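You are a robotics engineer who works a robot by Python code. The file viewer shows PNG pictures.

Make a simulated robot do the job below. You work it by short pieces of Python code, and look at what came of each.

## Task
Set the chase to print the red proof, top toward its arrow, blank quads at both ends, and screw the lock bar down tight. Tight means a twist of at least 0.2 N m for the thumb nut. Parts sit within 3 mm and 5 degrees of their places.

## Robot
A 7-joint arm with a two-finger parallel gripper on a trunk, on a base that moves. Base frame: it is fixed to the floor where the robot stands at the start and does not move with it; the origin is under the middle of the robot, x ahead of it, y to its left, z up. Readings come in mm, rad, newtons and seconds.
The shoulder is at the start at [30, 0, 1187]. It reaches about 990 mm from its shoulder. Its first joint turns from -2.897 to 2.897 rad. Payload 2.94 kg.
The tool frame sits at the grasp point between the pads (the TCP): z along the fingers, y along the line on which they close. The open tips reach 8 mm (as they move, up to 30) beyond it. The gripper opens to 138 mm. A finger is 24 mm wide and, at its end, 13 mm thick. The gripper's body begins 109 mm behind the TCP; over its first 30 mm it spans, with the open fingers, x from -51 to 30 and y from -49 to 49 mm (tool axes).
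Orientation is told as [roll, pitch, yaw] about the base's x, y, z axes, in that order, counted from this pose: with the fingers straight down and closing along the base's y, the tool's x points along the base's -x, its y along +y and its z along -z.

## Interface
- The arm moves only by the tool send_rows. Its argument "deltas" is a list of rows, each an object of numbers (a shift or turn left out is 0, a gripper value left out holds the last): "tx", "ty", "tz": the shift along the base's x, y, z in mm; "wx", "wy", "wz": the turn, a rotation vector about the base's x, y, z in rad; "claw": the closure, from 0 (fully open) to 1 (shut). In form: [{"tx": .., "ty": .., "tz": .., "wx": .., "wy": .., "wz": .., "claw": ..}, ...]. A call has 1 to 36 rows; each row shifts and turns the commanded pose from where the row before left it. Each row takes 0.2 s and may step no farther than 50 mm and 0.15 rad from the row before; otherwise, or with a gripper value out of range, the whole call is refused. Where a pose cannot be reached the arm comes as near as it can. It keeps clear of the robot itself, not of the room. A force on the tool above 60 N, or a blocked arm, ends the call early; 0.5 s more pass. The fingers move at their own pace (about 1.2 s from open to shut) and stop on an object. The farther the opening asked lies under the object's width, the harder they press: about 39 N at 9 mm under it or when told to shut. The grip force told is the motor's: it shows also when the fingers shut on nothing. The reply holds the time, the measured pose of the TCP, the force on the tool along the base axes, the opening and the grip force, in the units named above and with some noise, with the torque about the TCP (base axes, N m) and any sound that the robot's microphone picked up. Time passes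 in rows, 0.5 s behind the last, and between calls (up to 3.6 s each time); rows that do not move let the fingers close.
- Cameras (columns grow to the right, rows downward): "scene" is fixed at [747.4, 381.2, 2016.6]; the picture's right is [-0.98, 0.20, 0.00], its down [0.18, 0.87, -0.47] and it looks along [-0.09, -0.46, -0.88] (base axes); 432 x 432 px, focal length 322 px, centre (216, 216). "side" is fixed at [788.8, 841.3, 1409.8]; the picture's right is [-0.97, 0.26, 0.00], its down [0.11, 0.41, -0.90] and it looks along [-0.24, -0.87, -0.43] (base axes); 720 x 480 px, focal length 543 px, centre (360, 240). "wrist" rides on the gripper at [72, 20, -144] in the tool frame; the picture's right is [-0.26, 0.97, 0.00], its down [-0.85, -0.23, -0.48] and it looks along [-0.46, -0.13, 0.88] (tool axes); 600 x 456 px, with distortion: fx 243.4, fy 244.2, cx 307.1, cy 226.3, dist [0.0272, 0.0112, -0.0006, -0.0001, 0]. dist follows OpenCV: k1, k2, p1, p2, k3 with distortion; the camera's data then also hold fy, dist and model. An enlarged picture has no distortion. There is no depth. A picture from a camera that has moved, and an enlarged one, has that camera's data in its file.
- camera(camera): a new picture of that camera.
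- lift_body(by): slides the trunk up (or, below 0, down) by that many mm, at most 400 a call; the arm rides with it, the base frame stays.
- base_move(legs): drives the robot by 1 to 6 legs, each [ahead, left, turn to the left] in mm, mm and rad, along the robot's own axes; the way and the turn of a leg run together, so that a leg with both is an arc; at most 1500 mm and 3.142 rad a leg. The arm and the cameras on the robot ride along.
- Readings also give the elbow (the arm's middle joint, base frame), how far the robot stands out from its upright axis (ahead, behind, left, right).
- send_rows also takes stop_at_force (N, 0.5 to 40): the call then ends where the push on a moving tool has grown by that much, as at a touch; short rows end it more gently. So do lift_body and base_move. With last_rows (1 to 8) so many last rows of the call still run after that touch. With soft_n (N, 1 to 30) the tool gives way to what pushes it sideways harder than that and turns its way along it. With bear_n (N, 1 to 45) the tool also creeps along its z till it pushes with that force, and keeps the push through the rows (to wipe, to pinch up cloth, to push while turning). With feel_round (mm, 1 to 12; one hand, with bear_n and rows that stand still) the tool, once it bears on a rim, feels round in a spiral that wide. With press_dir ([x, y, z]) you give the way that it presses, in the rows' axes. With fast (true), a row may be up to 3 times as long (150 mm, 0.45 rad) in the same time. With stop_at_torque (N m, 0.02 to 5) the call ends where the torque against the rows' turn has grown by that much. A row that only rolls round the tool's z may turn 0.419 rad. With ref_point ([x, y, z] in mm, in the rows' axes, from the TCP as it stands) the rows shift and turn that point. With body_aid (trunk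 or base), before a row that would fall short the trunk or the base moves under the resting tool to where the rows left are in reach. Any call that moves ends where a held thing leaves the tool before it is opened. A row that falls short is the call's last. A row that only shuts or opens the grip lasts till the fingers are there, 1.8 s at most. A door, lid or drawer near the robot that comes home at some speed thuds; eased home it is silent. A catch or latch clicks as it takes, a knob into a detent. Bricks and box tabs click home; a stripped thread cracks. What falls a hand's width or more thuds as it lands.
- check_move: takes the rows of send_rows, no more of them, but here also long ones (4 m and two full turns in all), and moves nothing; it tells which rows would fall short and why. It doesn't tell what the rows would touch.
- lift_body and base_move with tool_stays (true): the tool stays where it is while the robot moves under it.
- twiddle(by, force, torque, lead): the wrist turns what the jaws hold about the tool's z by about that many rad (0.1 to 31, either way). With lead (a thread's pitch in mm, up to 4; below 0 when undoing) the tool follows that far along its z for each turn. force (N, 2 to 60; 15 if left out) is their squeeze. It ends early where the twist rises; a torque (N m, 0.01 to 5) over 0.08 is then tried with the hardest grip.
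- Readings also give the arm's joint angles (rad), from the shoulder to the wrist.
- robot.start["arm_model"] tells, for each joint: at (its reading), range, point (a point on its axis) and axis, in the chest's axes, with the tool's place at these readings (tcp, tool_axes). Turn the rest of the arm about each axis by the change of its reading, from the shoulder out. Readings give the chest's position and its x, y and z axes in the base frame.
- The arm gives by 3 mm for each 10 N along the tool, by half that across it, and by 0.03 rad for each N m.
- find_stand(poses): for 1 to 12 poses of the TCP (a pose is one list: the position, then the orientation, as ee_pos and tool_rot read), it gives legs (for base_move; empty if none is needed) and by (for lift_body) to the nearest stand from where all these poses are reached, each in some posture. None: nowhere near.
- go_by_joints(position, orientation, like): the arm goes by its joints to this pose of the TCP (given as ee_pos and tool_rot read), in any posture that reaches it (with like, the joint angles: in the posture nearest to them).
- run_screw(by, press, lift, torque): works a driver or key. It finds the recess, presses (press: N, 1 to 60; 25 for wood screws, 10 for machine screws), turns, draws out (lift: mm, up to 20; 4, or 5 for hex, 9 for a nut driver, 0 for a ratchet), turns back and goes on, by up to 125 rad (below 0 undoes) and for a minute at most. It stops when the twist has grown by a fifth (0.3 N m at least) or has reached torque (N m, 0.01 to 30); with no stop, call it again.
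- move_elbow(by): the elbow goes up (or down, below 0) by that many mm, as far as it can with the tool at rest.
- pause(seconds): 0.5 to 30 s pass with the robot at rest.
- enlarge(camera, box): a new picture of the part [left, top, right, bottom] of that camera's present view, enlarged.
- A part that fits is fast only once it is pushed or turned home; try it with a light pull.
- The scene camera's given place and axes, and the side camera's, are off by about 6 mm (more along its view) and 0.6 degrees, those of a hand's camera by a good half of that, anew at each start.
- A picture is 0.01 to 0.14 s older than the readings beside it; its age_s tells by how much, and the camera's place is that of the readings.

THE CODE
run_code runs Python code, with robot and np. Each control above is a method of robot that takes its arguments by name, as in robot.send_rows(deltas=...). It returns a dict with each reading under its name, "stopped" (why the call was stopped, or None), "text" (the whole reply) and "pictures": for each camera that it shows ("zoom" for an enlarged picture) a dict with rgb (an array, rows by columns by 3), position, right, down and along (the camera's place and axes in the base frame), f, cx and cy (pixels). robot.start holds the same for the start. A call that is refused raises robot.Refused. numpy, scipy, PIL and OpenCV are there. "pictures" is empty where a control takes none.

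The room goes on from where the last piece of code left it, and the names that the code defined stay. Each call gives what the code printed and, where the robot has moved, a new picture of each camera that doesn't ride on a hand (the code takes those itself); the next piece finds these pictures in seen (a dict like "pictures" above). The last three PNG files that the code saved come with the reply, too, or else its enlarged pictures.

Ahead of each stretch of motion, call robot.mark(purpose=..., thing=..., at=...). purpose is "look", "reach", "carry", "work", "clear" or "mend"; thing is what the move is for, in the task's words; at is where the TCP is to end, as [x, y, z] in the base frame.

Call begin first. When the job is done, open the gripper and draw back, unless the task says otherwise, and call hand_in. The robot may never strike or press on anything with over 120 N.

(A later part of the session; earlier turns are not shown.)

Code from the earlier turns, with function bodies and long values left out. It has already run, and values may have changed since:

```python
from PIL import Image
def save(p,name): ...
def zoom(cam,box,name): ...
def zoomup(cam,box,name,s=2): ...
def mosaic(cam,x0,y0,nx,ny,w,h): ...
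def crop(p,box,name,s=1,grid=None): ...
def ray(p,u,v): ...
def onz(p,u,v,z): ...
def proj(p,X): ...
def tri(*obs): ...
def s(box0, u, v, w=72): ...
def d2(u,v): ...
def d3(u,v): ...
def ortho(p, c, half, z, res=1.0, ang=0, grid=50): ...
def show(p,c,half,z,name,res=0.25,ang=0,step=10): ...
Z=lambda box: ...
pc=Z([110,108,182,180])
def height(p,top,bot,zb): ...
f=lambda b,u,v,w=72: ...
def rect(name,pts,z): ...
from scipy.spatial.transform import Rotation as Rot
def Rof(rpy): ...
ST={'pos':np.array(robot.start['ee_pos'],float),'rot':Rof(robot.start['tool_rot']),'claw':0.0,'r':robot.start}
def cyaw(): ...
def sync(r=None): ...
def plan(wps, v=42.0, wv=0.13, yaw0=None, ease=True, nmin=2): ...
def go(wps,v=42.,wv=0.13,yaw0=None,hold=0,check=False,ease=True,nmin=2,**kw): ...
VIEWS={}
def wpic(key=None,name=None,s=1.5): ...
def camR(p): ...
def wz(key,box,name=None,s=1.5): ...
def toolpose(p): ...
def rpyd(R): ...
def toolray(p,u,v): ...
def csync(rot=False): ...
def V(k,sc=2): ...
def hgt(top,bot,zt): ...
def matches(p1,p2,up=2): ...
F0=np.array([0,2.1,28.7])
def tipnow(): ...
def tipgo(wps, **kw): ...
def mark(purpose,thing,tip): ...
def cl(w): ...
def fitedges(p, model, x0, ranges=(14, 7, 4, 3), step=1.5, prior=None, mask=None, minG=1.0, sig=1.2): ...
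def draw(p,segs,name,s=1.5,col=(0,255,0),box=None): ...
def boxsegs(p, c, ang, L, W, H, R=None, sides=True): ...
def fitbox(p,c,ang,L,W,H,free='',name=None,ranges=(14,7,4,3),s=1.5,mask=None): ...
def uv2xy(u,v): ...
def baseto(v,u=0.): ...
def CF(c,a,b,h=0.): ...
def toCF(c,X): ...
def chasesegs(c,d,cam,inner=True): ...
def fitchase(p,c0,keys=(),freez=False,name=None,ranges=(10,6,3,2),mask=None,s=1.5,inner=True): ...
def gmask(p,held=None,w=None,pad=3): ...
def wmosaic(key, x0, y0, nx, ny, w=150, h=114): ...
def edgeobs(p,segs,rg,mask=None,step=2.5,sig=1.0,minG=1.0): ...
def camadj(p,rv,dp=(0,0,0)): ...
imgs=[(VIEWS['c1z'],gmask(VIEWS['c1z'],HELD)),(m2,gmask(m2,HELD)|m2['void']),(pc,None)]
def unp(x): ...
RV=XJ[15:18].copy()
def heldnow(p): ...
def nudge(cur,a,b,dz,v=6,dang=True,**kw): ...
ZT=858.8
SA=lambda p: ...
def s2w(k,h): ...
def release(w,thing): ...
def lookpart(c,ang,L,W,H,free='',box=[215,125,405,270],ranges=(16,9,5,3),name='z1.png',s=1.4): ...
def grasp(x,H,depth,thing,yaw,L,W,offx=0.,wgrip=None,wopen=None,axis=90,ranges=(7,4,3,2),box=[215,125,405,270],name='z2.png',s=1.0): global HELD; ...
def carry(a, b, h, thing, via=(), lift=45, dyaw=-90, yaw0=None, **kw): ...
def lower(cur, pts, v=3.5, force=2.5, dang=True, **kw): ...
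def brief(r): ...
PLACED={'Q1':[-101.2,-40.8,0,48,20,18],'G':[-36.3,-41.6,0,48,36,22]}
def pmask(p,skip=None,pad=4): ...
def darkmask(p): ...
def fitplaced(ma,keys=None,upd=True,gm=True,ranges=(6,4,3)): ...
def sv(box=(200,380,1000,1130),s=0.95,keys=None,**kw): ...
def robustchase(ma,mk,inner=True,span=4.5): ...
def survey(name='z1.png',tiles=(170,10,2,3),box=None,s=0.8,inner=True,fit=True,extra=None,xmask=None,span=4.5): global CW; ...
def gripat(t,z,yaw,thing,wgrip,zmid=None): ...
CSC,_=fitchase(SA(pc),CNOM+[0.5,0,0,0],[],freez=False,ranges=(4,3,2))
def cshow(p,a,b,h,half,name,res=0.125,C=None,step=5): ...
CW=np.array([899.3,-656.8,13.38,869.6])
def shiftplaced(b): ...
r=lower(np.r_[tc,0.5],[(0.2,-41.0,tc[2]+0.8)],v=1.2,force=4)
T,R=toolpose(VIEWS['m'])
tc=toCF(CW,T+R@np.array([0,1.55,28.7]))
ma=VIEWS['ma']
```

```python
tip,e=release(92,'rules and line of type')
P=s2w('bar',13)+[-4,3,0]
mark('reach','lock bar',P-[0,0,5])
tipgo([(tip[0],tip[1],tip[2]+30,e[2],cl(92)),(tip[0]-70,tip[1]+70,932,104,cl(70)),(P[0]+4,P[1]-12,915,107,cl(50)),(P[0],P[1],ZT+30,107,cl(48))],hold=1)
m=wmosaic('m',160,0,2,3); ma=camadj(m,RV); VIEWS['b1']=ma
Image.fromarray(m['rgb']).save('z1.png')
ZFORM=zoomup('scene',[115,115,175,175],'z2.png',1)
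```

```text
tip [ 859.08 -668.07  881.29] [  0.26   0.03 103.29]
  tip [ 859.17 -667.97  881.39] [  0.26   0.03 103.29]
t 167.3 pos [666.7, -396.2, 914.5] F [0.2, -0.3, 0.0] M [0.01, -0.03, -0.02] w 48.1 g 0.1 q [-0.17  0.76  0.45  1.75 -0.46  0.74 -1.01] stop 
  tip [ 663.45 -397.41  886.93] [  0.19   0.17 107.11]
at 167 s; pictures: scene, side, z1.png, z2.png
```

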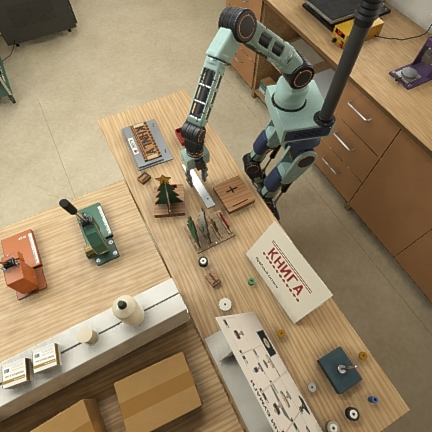

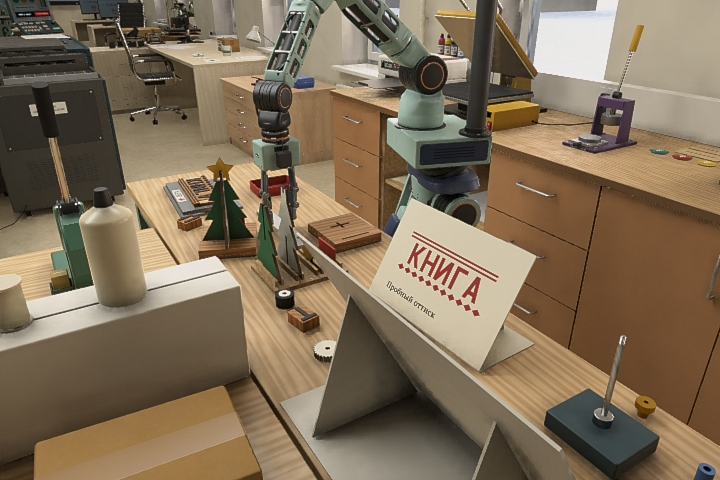

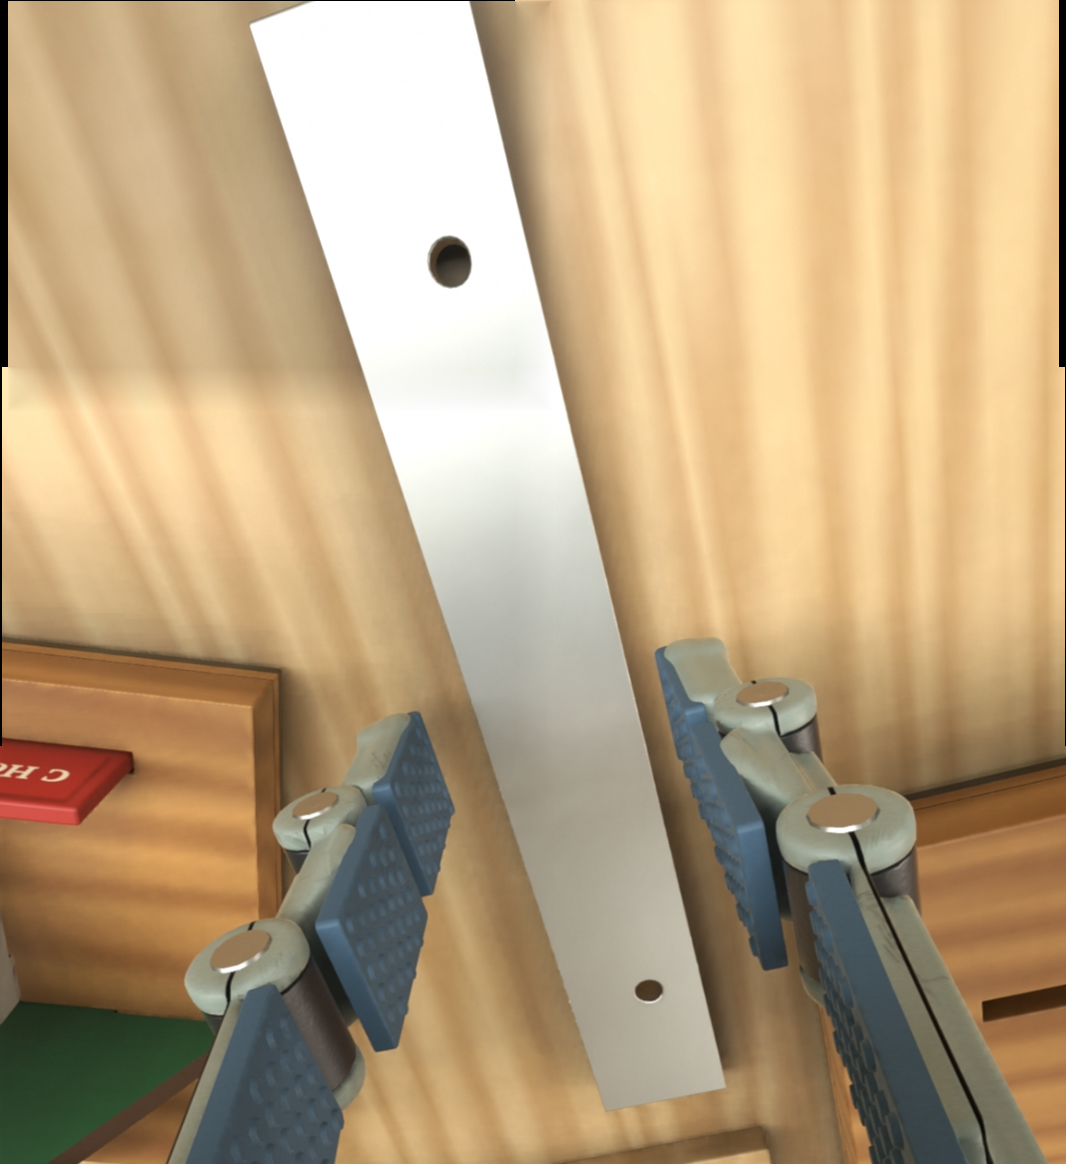

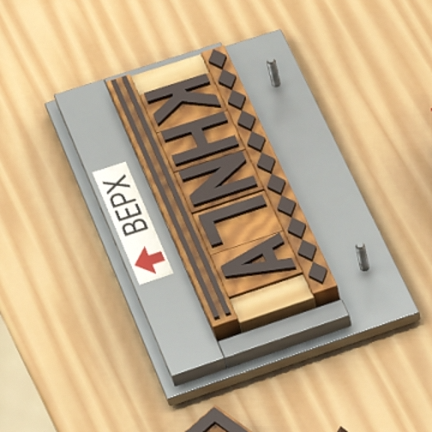

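```python
g=V('b1',1)
for z in (870,872,874):
    h1,h2=onz(*g(449.5,261.5),z),onz(*g(649,991.3),z); e_=(h2-h1)/np.linalg.norm(h2-h1); n_=np.array([e_[1],-e_[0],0])
    print(z,(h1+h2)/2,np.linalg.norm(h2-h1),np.degrees(np.arctan2(e_[1],e_[0])),[np.array([(onz(*g(*uv),z)-(h1+h2)/2)@v_ for v_ in (e_,n_)]) for uv in [(250,24),(471,2),(607,1111),(725,1087)]],'dia',np.linalg.norm(onz(*g(428,261),z)-onz(*g(471.5,262),z)))
# studs: scene view + wrist views in chase coordinates
def tochase(p,C):
    t=np.radians(C[2]); M=np.array([[np.sin(t),-np.cos(t),0],[np.cos(t),np.sin(t),0],[0,0,1]]); q=dict(p)
    q.update(position=toCF(C,p['position']),right=M@p['right'],down=M@p['down'],along=M@p['along']); return q
m2a=camadj(VIEWS['c2m'],RV); C2,_=fitchase(m2a,np.array([903.6,-654.4,13.36,869.8]),[],freez=True,ranges=(5,3,3),mask=imgs[1][1])
w2=tochase(m2a,C2); sc=tochase(SA(pc),CSC)
print('L base',onz(w2,164/0.9,470/0.9,0),onz(sc,668/2,531/2,0),'R base',onz(w2,375/0.9,953/0.9,0),onz(sc,520/2,225/2,0))
print('L top',tri((w2,133/0.9,493.5/0.9),(sc,661/2,494/2)))
for h in (21,22,23,24): print(h,onz(w2,133/0.9,493.5/0.9,h),onz(sc,661/2,494/2,h),onz(sc,512/2,185/2,h))
zb=zoomup('scene',[195,185,225,215],'z1.png',2); VIEWS['zb']=zb
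zs=zoomup('scene',[150,140,180,170],'z2.png',2); VIEWS['zst']=zs
```

```text
870 [ 659.59 -398.92  870.  ] 173.05952279814014 107.29683583806107 [array([-126.57,   21.17]), array([-119.72,  -14.41]), array([126.63,  20.99]), array([126.27, -13.76])] dia 7.841131402710587
872 [ 659.68 -399.68  872.  ] 171.23880188495608 107.29683583806103 [array([-125.24,   20.95]), array([-118.46,  -14.26]), array([125.3 ,  20.77]), array([124.94, -13.61])] dia 7.758636595738366
874 [ 659.78 -400.44  874.  ] 169.41808097177213 107.29683583806106 [array([-123.91,   20.73]), array([-117.2 ,  -14.11]), array([123.97,  20.55]), array([123.61, -13.47])] dia 7.676141788766144
  chase [ 903.65 -654.45   13.36  869.84] {} {'n': 450, 'inl': 0.95, 'med': 0.25}
L base [ -85.77 -104.91    0.  ] [ -85.6  -103.34    0.  ] R base [  85.12 -104.68    0.  ] [  83.01 -102.93    0.  ]
L top (array([ -85.81, -104.16,   22.04]), [0.89, 0.89])
21 [ -85.32 -105.55   21.  ] [ -85.54 -103.53   21.  ] [  83.51 -103.46   21.  ]
22 [ -85.45 -105.1    22.  ] [ -86.39 -103.36   22.  ] [  82.51 -103.29   22.  ]
23 [ -85.59 -104.65   23.  ] [ -87.24 -103.19   23.  ] [  81.51 -103.12   23.  ]
24 [ -85.73 -104.2    24.  ] [ -88.09 -103.02   24.  ] [  80.51 -102.95   24.  ]
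at 167 s; pictures: z1.png, z2.png
```

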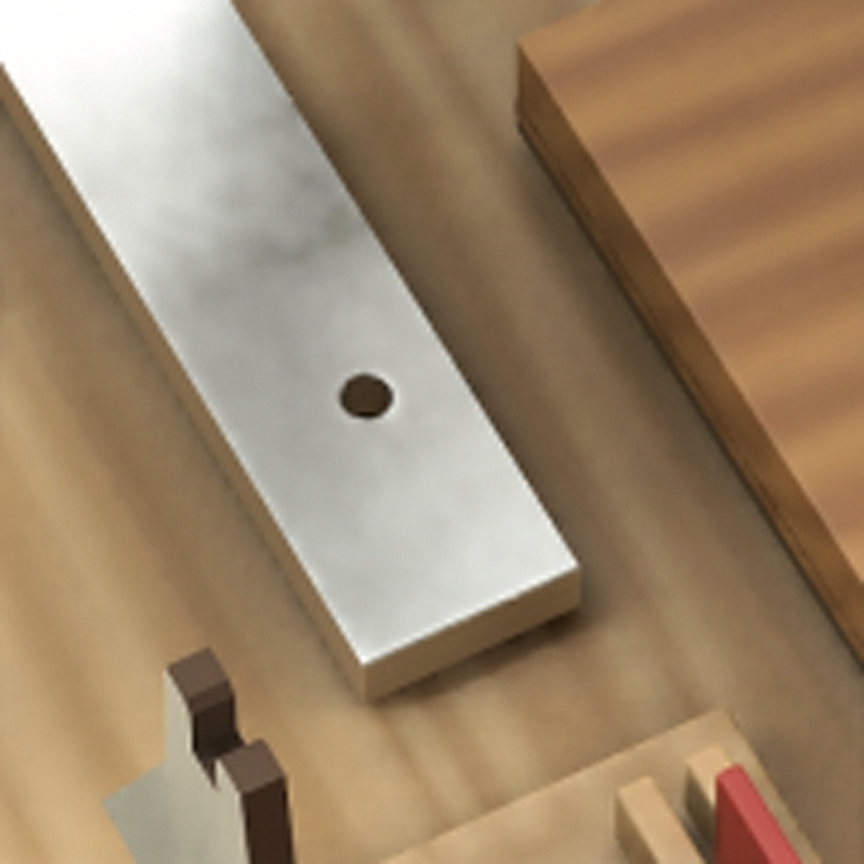

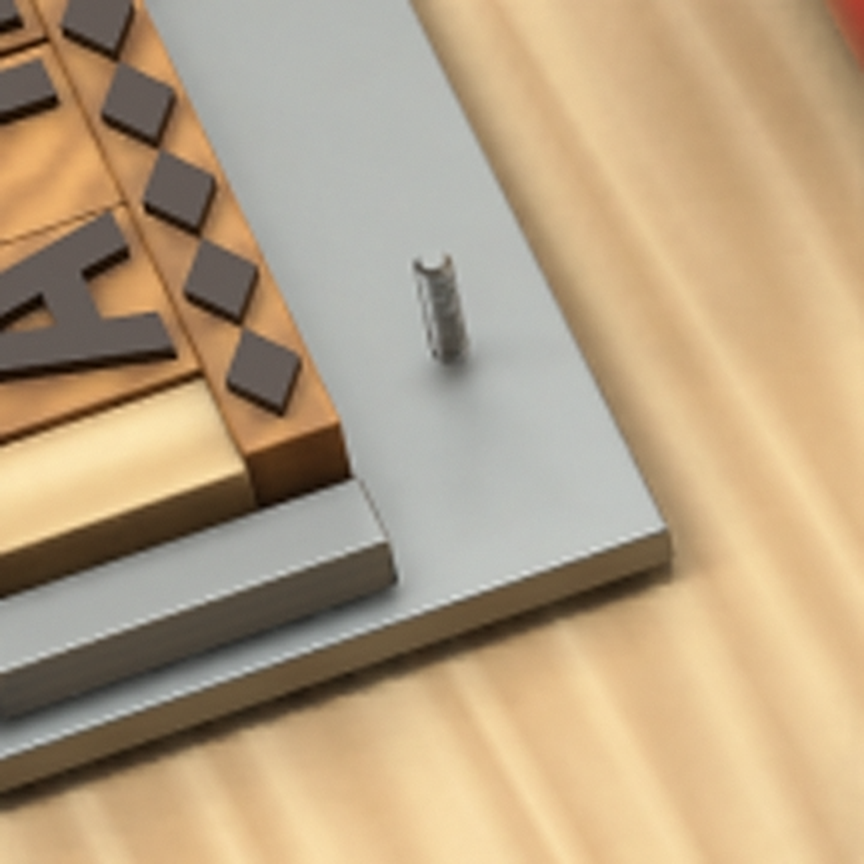

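```python
print('thick',height(SA(zb),(578/2,567/2),(579/2,608/2),860),height(SA(zb),(363/2,663/2),(367/2,703/2),860))
def circsegs(c,r_,n=14):
    a=np.linspace(0,2*np.pi,n+1); P=np.asarray(c)+np.c_[np.cos(a),np.sin(a),0*a]*r_/np.cos(np.pi/n); return [(P[i],P[i+1]) for i in range(n)]
def barmodel(x,ends=True):
    a=np.radians(x[2]); e_=np.array([np.cos(a),np.sin(a),np.radians(x[4])]); n_=np.array([e_[1],-e_[0],0]); c=np.array([x[0],x[1],x[3]])
    f_=lambda s_,t_: c+s_*e_+t_*n_
    return circsegs(f_(-85,0),3.8)+circsegs(f_(85,0),3.8)+[(f_(-120,20.65),f_(120,20.65)),(f_(-120,-13.7),f_(120,-13.7)),(f_(124.3,-13),f_(124.3,20)),(f_(-124.3,-13),f_(-124.3,20))]
def fitbar(m,x0,ranges=(10,6,4,3),w=None):
    ma=camadj(m,RV); x,info=fitedges(ma,barmodel,x0,ranges,step=4,mask=gmask(m,w=w)|m['void'],prior=lambda y:[(y[4]-x0[4])*3]); print('  bar',x,info); return x
xb=fitbar(VIEWS['m'],[659.75,-400.2,107.3,873.3,0],(4,3,3))
cb=xb[:2]+3.5*np.array([0.955,0.297])
mark('reach','lock bar',[*cb,xb[3]-4.3])
r=tipgo([(*cb,xb[3]+5,xb[2],cl(48)),(*cb,xb[3]-4.3,xb[2],cl(48))],v=6,stop_at_force=4)
m=wmosaic('m',235,0,1,4); xb=fitbar(m,xb,(14,8,4,3)); T,R=toolpose(m); print('depth',xb[3]-(T+R@F0)[2],'holes mid in tool',R.T@(xb[[0,1,3]]-T))
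draw(camadj(m,RV),barmodel(xb),'z1.png',0.8,box=(0,0,600,1250))
```

```text
thick 11.636872127601691 11.522403694802733
  bar [ 659.47 -399.9   107.25  875.32   -0.93] {'n': 145, 'inl': 0.82, 'med': 0.5}
  tip [ 663.45 -397.41  886.93] [  0.19   0.17 107.11]
t 168.7 pos [667.7, -397.2, 900.6] F [-0.6, -1.0, -0.4] M [-0.02, 0.0, -0.02] w 48.1 g 0.1 q [-0.18  0.79  0.43  1.75 -0.48  0.71 -1.01] stop 
  tip [ 664.37 -396.43  871.64] [  0.07   0.11 106.94]
  bar [ 660.19 -398.37  107.13  873.57   -0.96] {'n': 140, 'inl': 0.8, 'med': 0.5}
depth 1.932075425912899 holes mid in tool [ 0.64  6.67 26.77]
at 169 s; pictures: scene, side, z1.png
```

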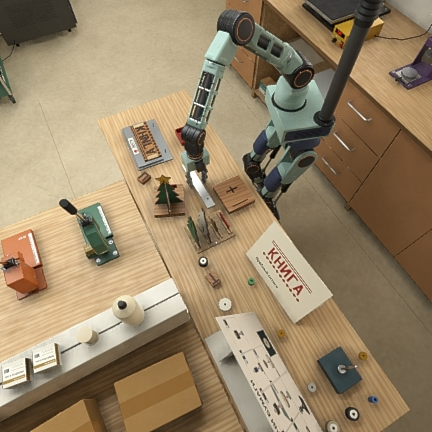

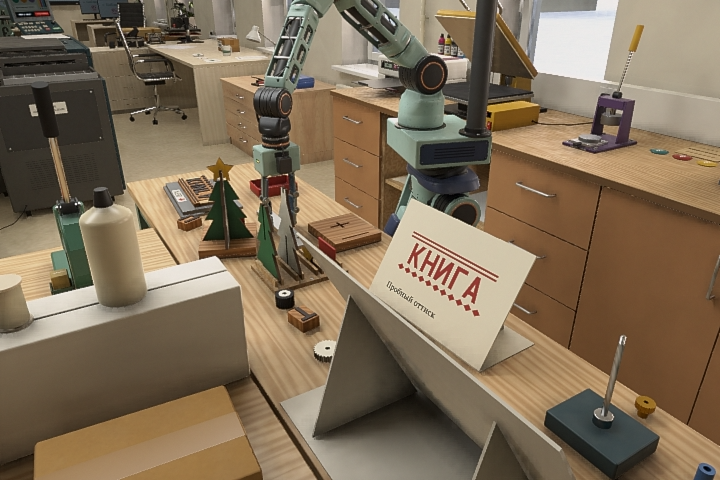

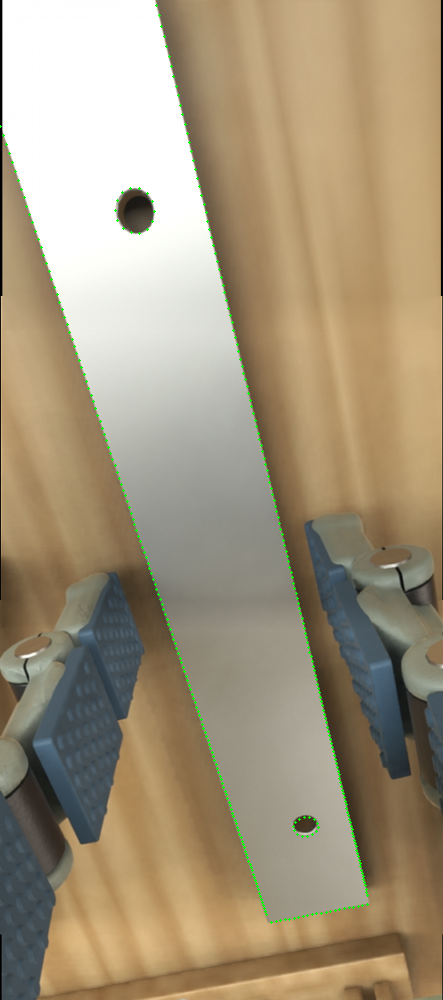

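```python
def barmodel(x):
    a=np.radians(x[2]); e_=np.array([np.cos(a),np.sin(a),np.radians(x[4])]); n_=np.array([e_[1],-e_[0],0]); c=np.array([x[0],x[1],x[3]])
    f_=lambda s_,t_: c+s_*e_+t_*n_
    return circsegs(f_(-85,0),3.8)+circsegs(f_(85,0),3.8)+[(f_(-120,20.65+x[5]),f_(120,20.65+x[6])),(f_(-120,-13.7-x[5]),f_(120,-13.7-x[6])),(f_(124.3,-13),f_(124.3,20)),(f_(-124.3,-13),f_(-124.3,20))]
def fitbar(m,x0,ranges=(10,6,4,3),w=None):
    ma=camadj(m,RV); x,info=fitedges(ma,barmodel,list(x0[:5])+[0,0],ranges,step=4,mask=gmask(m,w=w)|m['void'],prior=lambda y:[(y[4]-x0[4])*15]*30); print('  bar',x,info); return x
xb=fitbar(m,[*xb[:3],872,0],(6,4,3)); T,R=toolpose(m); tip=T+R@F0; dep=xb[3]-tip[2]; print('depth',dep,'holes mid in tool',R.T@(xb[[0,1,3]]-T))
cb=xb[:2]+(3.5-0.55)*np.array([0.955,0.297])
r=tipgo([(*cb,xb[3]-4.3,xb[2],cl(48))],v=2.5,stop_at_force=4)
m=wmosaic('m',235,0,1,4); xb=fitbar(m,xb,(14,8,4,3)); T,R=toolpose(m); dep=xb[3]-(T+R@F0)[2]; print('depth',dep,'holes mid in tool',R.T@(xb[[0,1,3]]-T))
if 3.2<dep<5.6:
    r=robot.send_rows(deltas=[dict(claw=cl(22))]); ST['claw']=cl(22); brief(r)
    m=wmosaic('m',235,0,1,4); xb=fitbar(m,xb,(14,8,4,3)); T,R=toolpose(m); print('depth',xb[3]-(T+R@F0)[2],'holes mid in tool',R.T@(xb[[0,1,3]]-T)); VIEWS['bgrip']=m; XBG=xb.copy()
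draw(camadj(m,RV),barmodel(xb),'z1.png',0.8,box=(0,0,600,1250))
```

```text
bar [ 660.49 -398.55  107.17  871.5    -0.      0.28    0.33] {'n': 146, 'inl': 0.93, 'med': 0.24}
depth -0.13947031306281588 holes mid in tool [ 0.9   6.43 28.85]
  tip [ 664.37 -396.43  871.64] [  0.07   0.11 106.94]
t 169.8 pos [664.6, -396.6, 896.4] F [0.0, 0.6, 0.0] M [0.03, 0.01, 0.02] w 48.1 g 0.0 q [-0.18  0.79  0.43  1.76 -0.48  0.7  -1.01] stop 
  tip [ 662.62 -398.02  867.11] [  0.08   0.13 107.35]
  bar [ 660.09 -400.12  107.27  871.15    0.      0.31    0.33] {'n': 143, 'inl': 0.94, 'med': 0.24}
depth 4.0348171371837225 holes mid in tool [ 1.25  5.15 24.67]
t 170.6 pos [664.7, -396.5, 896.5] F [-0.1, 0.6, 0.4] M [0.15, 0.0, 0.03] w 35.4 g 39.4 q [-0.18  0.79  0.43  1.76 -0.48  0.7  -1.01] stop 
    ['mean force: [0.1, -0.05, -0.27]']
  bar [ 659.96 -400.49  107.23  871.34    0.      0.25    0.44] {'n': 105, 'inl': 0.9, 'med': 0.23}
depth 4.113028436109744 holes mid in tool [ 1.69  5.46 24.6 ]
at 171 s; pictures: scene, side, z1.png
```

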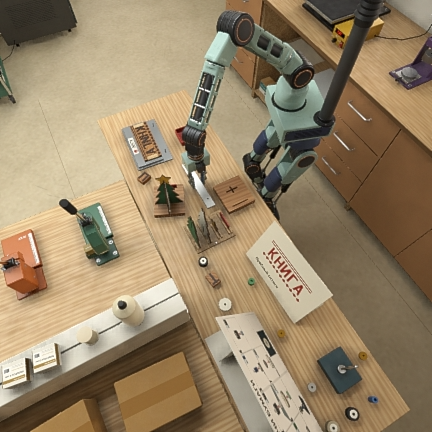

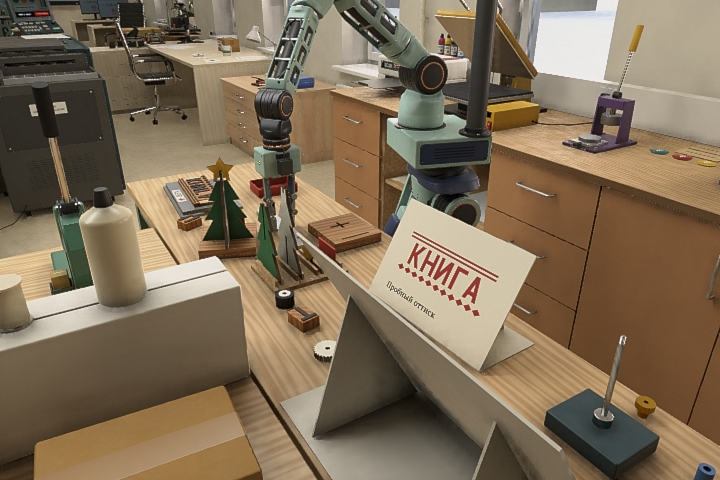

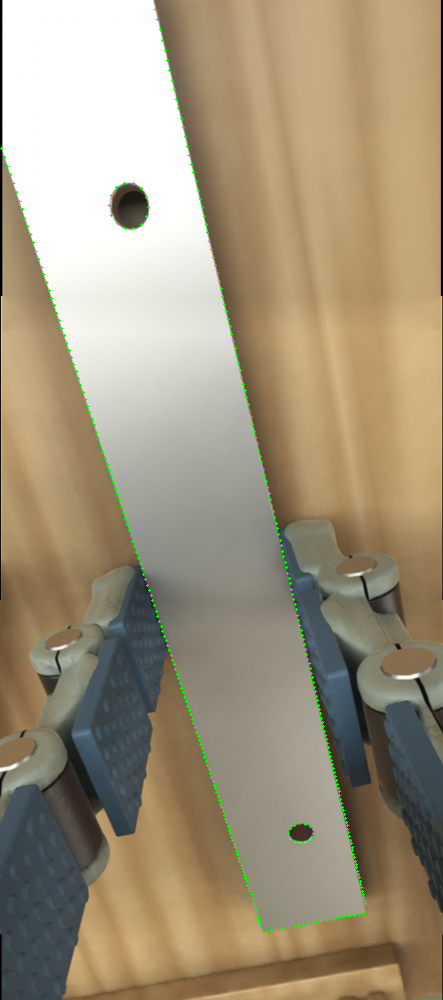

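```python
T,R=toolpose(VIEWS['bgrip']); HM=R.T@(XBG[[0,1,3]]-T); HR=R.T@Rot.from_euler('z',np.radians(XBG[2])).as_matrix()
HELD=dict(c=HM+HR@[0,-3.5,0],R=HR,L=249,W=35,H=12)
CW=np.array([899.2,-657,13.38,869.8])
carry(0,-104.9+3.5,29,'lock bar',via=[(735,-590,938,104.5)],lift=40,dyaw=90,v=32)
cur=sv(keys=['Rd'],box=(0,0,1000,1250),s=0.9,tiles=(140,0,2,4),span=8,fit=False)
zs=zoomup('scene',[115,115,175,175],'z2.png',2)
```

```text
tip [ 662.67 -397.89  867.22] [  0.08   0.12 107.31]
  tip [ 662.67 -397.89  867.22] [  0.08   0.12 107.31]
t 173.8 pos [802.6, -681.6, 936.8] F [0.1, -0.4, -2.9] M [0.0, 0.01, 0.01] w 35.4 g 38.8 q [ 0.34  0.88  0.43  1.43 -0.41  0.93 -1.61] stop 
  tip [ 801.31 -682.16  907.87] [ -0.07   0.2  103.25]
  chase [ 900.57 -657.72   13.42  870.32] {} {'n': 200, 'inl': 0.88, 'med': 0.3}
  held in chase a,b,h,ang [   2.4  -102.1    29.66   -0.26]
    Rd [ -0.24 -73.37  -0.03] {'n': 104, 'inl': 0.86, 'med': 0.24}
at 174 s; pictures: scene, side, z1.png, z2.png
```

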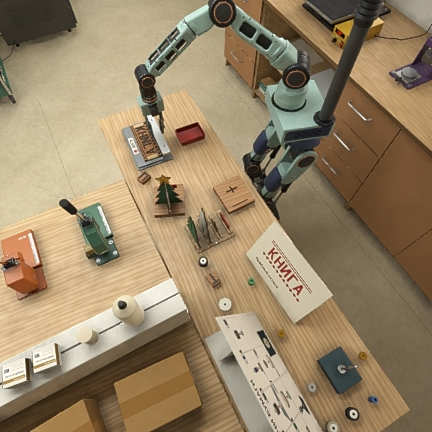

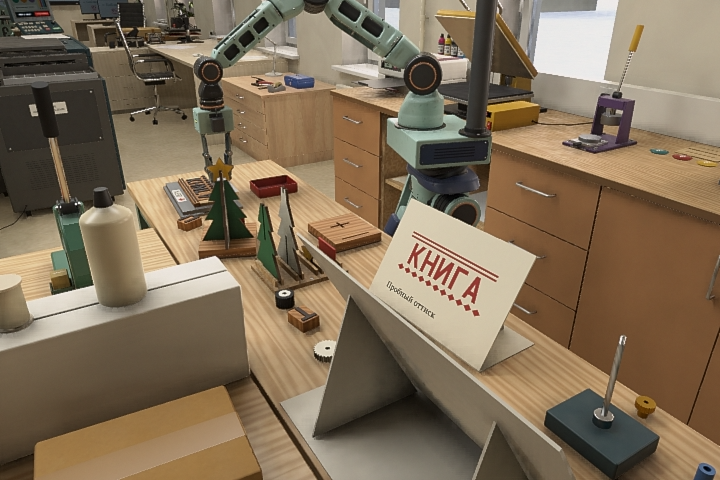

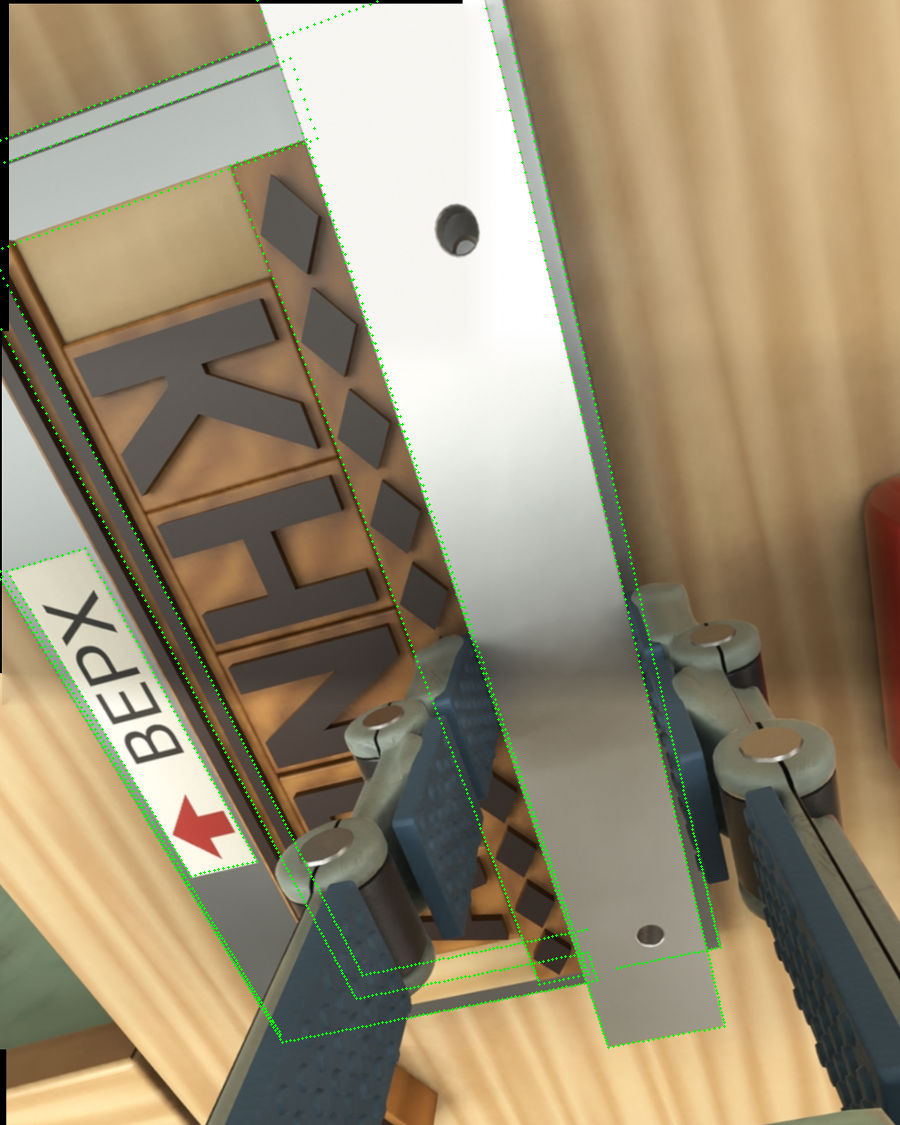

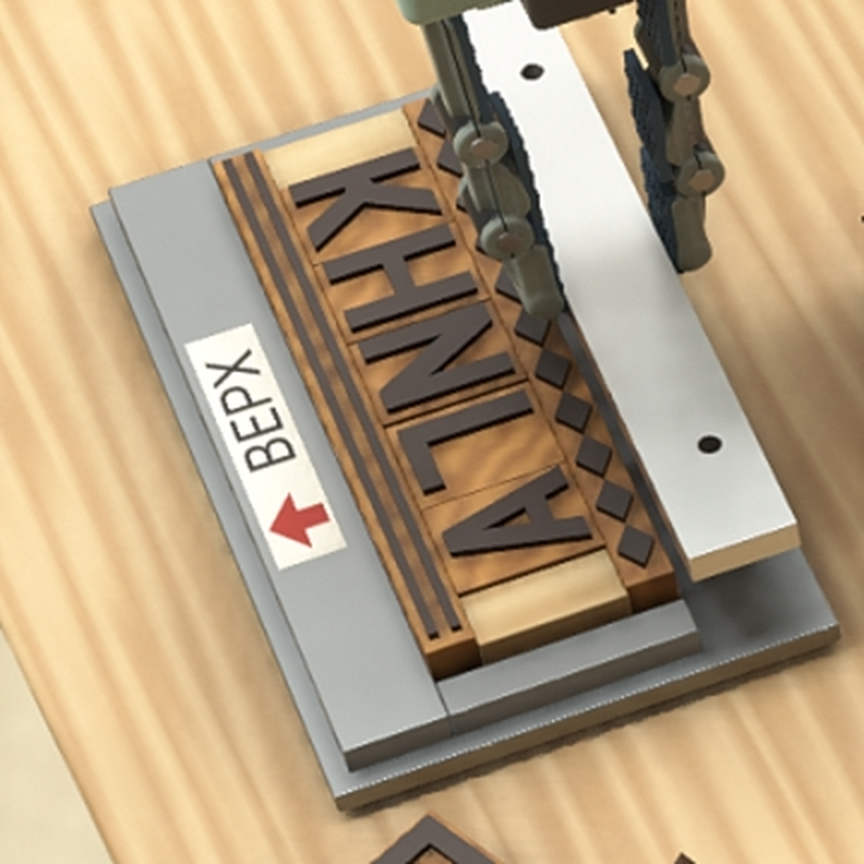

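```python
ma=VIEWS['ma']; hh=cur[2]+12
hole=toCF(CW,onz(ma,457.5/0.9,230/0.9,CW[3]+hh)); stud=toCF(CW,onz(ma,466/0.9,248/0.9,CW[3]+22.5)); hole2=toCF(CW,onz(ma,650.5/0.9,935.5/0.9,CW[3]+hh)); print(hole,stud,hole2)
sc2=tochase(SA(zs),CSC)
for n,uv,h in [('holeR',(532,71.5),hh),('holeL',(709.5,443.5),hh),('studR',(543,122),22.5),('studL',(721,491),22.5),('studRb',(551,167),0),('studLb',(729,536),0)]: print(n,onz(sc2,uv[0]/2,uv[1]/2,h))
q=wz('hole',[240,35,320,96],'z1.png',1.2)
```

```text
[  87.4  -106.04   41.66] [  85.75 -105.11   22.5 ] [ -82.36 -105.19   41.66]
holeR [  84.64 -103.96   41.66]
holeL [ -83.72 -103.31   41.66]
studR [  81.59 -103.27   22.5 ]
studL [ -86.42 -103.35   22.5 ]
studRb [  84.05 -102.94    0.  ]
studLb [ -85.38 -103.23    0.  ]
at 174 s; pictures: z1.png
```

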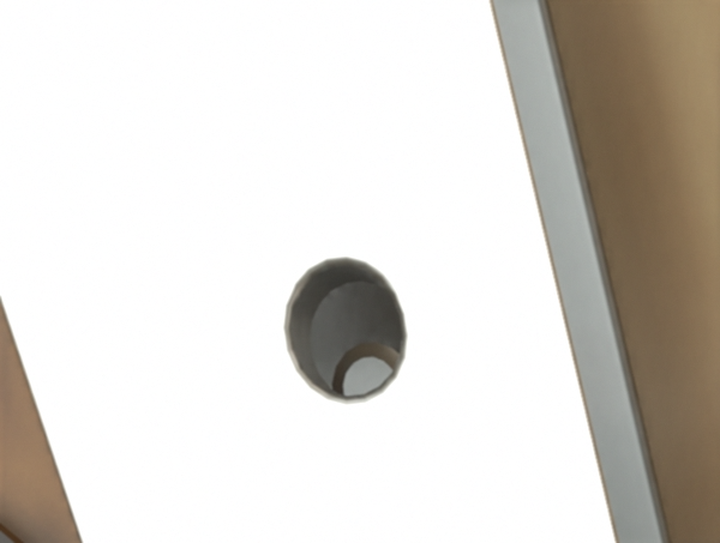

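```python
r=lower(cur,[(cur[0]-2.1,cur[1]+0.45,27),(cur[0]-2.1,cur[1]+0.45,24.7)],v=2,force=3)
cur=sv(keys=['Rd'],name=None,tiles=(140,0,2,4),span=8,fit=False)
q=wz('hole',[240,35,320,96],'z1.png',1.2)
zs=zoomup('scene',[115,115,175,175],'z2.png',2)
```

```text
t 175.2 pos [803.4, -675.7, 931.1] F [-0.2, -0.1, -2.2] M [0.03, 0.02, -0.03] w 35.4 g 39.0 q [ 0.33  0.89  0.43  1.42 -0.42  0.93 -1.6 ] stop 
  chase [ 900.96 -657.49   13.36  870.88] {} {'n': 211, 'inl': 0.9, 'med': 0.24}
  held in chase a,b,h,ang [  -1.88 -100.33   25.5     0.16]
    Rd [  0.21 -73.46   0.06] {'n': 104, 'inl': 0.88, 'med': 0.19}
at 175 s; pictures: scene, side, z1.png, z2.png
```

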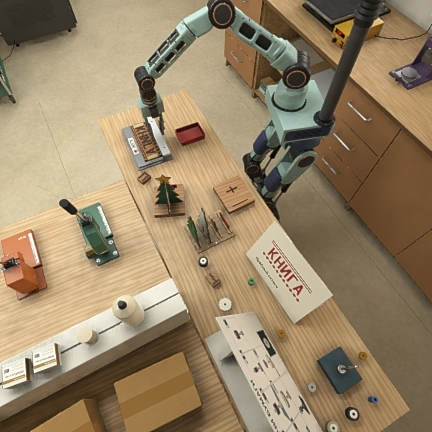

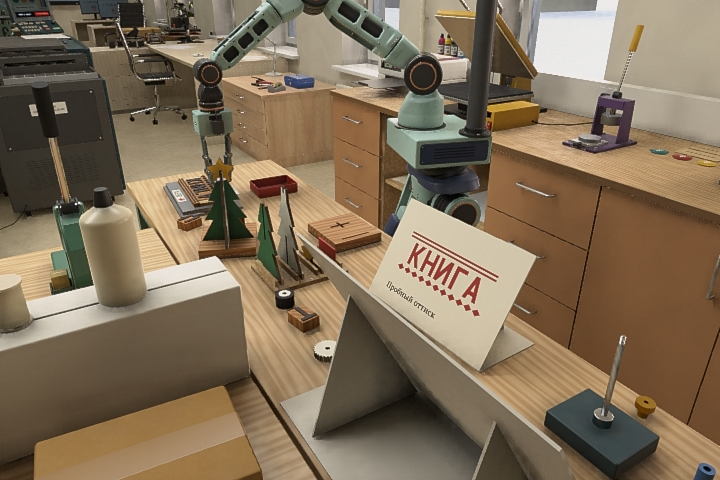

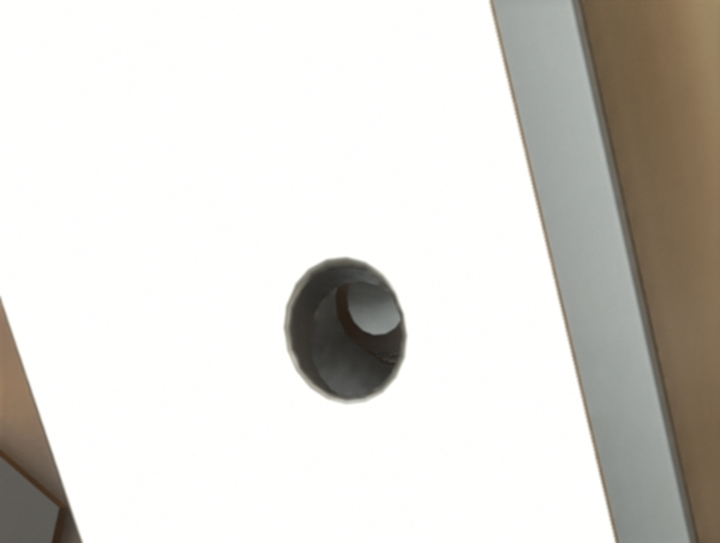

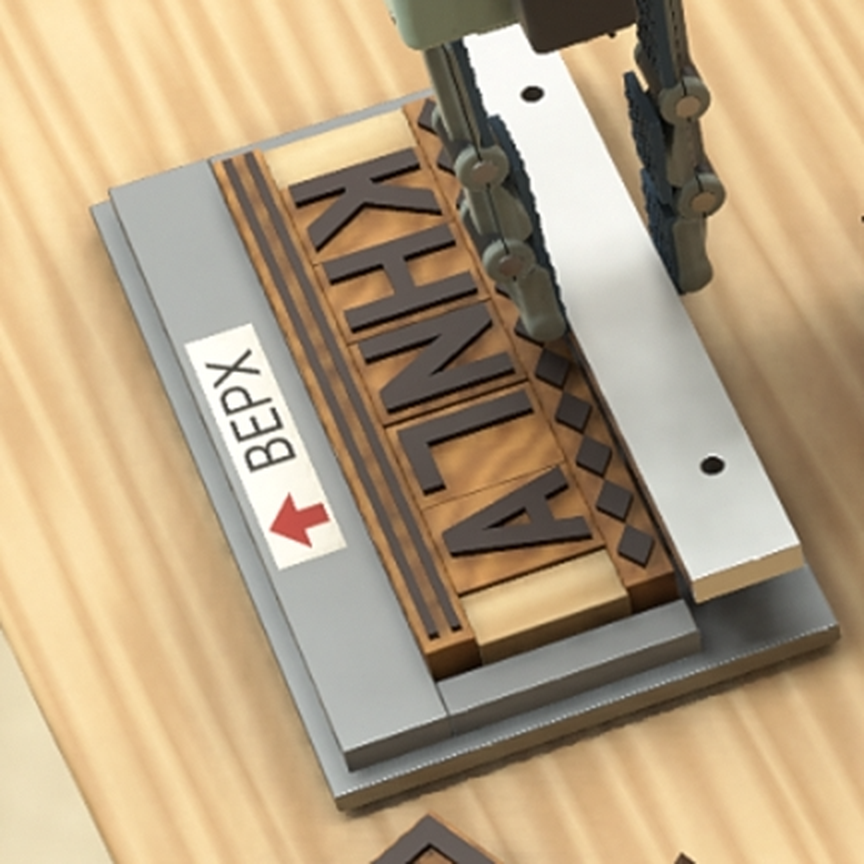

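```python
def holeoff(uv):
    qa=camadj(VIEWS['hole'],RV); hh=cur[2]+12
    hole=toCF(CW,onz(qa,345.5/1.2,330.5/1.2,CW[3]+hh)); stud=toCF(CW,onz(qa,uv[0]/1.2,uv[1]/1.2,CW[3]+22.5)); print('hole',hole,'stud',stud,'off',(hole-stud)[:2]); return (hole-stud)[:2]
off=holeoff((374,305))
c2=cur.copy(); c2[3]=0.1
r=lower(c2,[(cur[0]+1.8,cur[1]-0.9,cur[2]-0.8)],v=0.7,force=3)
cur=sv(keys=['Rd'],name=None,tiles=(140,0,2,4),span=8,fit=False)
q=wz('hole',[240,35,320,96],'z1.png',1.2)
```

```text
hole [  83.06 -103.6    37.5 ] stud [  85.31 -104.8    22.5 ] off [-2.25  1.2 ]
t 176.6 pos [803.3, -678.7, 931.6] F [-0.4, 0.1, -2.4] M [0.01, 0.03, -0.01] w 35.4 g 38.6 q [ 0.33  0.89  0.43  1.42 -0.42  0.93 -1.61] stop 
  chase [ 899.94 -656.61   13.33  869.84] {} {'n': 204, 'inl': 0.95, 'med': 0.24}
  held in chase a,b,h,ang [  -0.13 -101.64   24.74    0.16]
    Rd [  0.29 -73.38   0.03] {'n': 104, 'inl': 0.85, 'med': 0.22}
at 177 s; pictures: scene, side, z1.png
```

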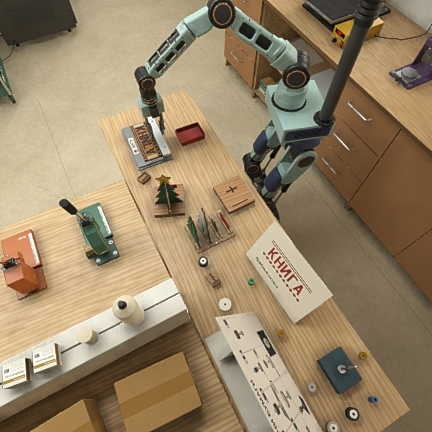

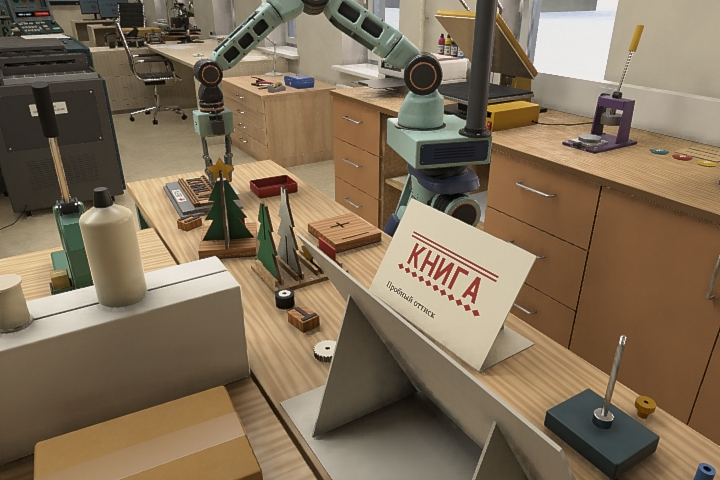

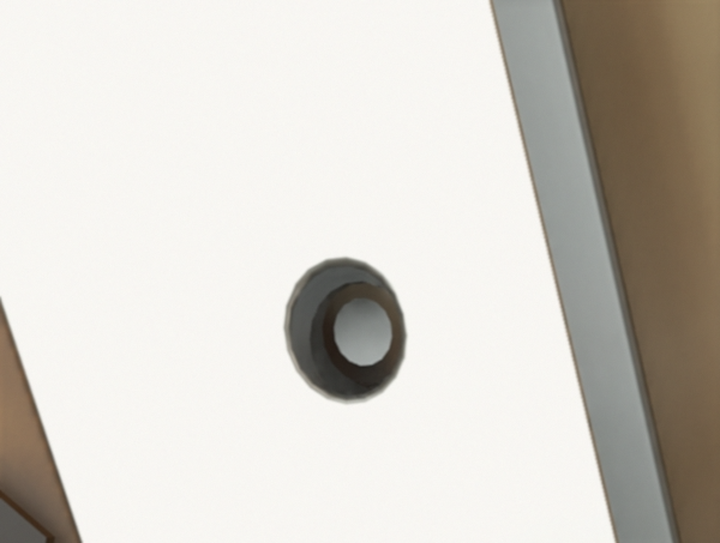

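```python
off=holeoff((363,332))
c2=cur.copy(); c2[3]=0.1
r=lower(c2,[(cur[0]+0.35,cur[1]+0.1,cur[2]-1.5),(cur[0]+0.35,cur[1]+0.1,17.3)],v=1.2,force=2.5)
cur=sv(keys=['Rd'],name=None,tiles=(140,0,2,4),span=8,fit=False)
q=wz('hole',[240,35,320,96],'z1.png',1.0)
zs=zoomup('scene',[115,115,175,175],'z2.png',2)
```

```text
hole [  84.8  -104.92   36.74] stud [  85.61 -104.97   22.5 ] off [-0.81  0.05]
t 178.6 pos [803.9, -678.8, 925.0] F [-0.3, 0.0, -0.9] M [0.04, 0.0, 0.03] w 35.4 g 38.5 q [ 0.33  0.9   0.42  1.42 -0.42  0.92 -1.61] stop 
  chase [ 900.54 -655.45   13.53  870.39] {} {'n': 190, 'inl': 0.92, 'med': 0.25}
  held in chase a,b,h,ang [   0.21 -100.93   17.85    0.06]
    Rd [ -0.24 -73.41  -0.08] {'n': 101, 'inl': 0.88, 'med': 0.22}
at 179 s; pictures: scene, side, z1.png, z2.png
```

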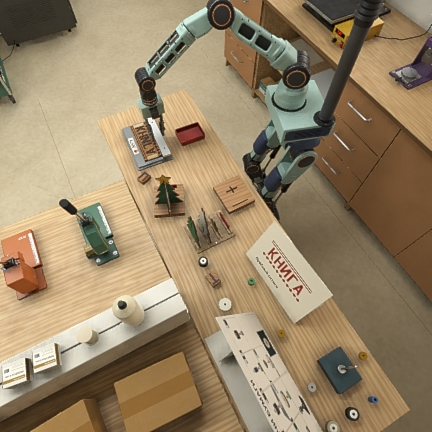

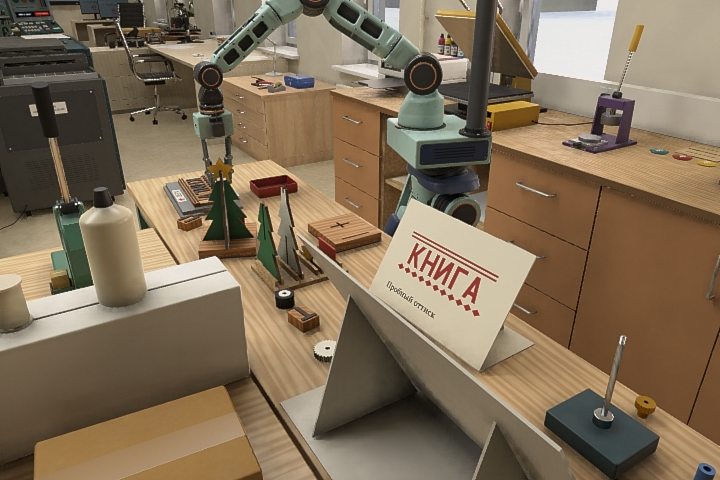

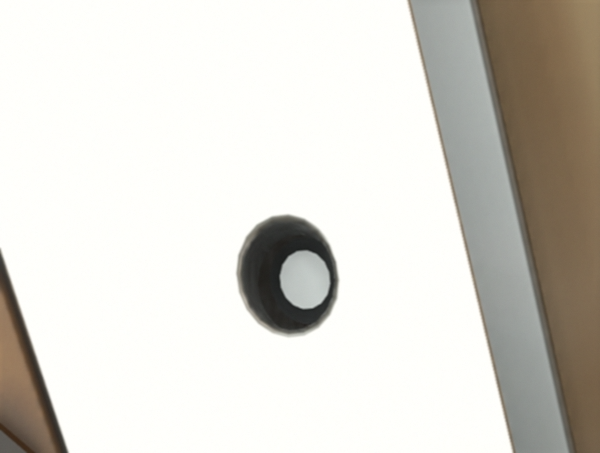

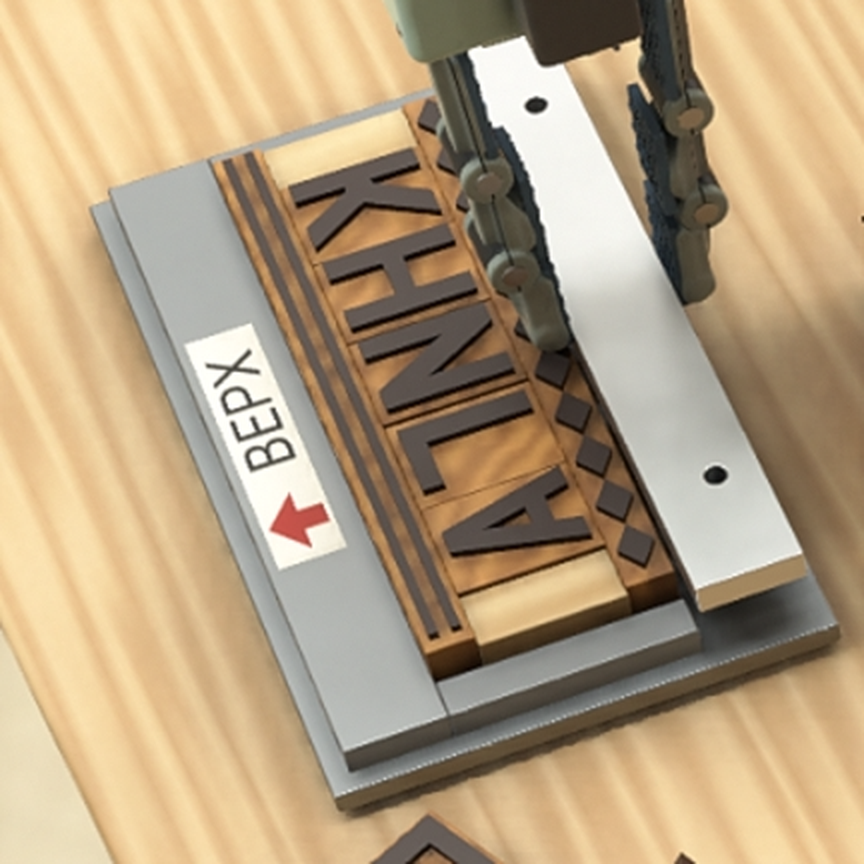

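```python
tip,e=release(46,'lock bar'); HELD=None; brief(ST['r'])
PLACED['bar']=[0,-101.4,0,35,249,12]
sv(keys=['Rd'],name='z1.png',tiles=(140,0,2,4),span=8,box=(0,0,1000,1250),s=0.7)
zs=zoomup('scene',[115,115,175,175],'z2.png',2)
```

```text
tip [ 801.92 -677.67  896.13] [  0.2    0.   103.68]
t 179.2 pos [804.0, -678.7, 925.1] F [-0.5, -1.1, -0.1] M [0.01, 0.01, 0.01] w 45.6 g 0.1 q [ 0.33  0.9   0.42  1.42 -0.42  0.92 -1.61] stop 
    ['mean force: [-0.02, -0.1, -0.42]']
  chase [ 900.27 -655.39   13.66  870.45] {} {'n': 223, 'inl': 0.92, 'med': 0.51}
    Rd [ -0.27 -73.08  -0.11] {'n': 255, 'inl': 0.82, 'med': 0.54}
at 179 s; pictures: scene, side, z1.png, z2.png
```

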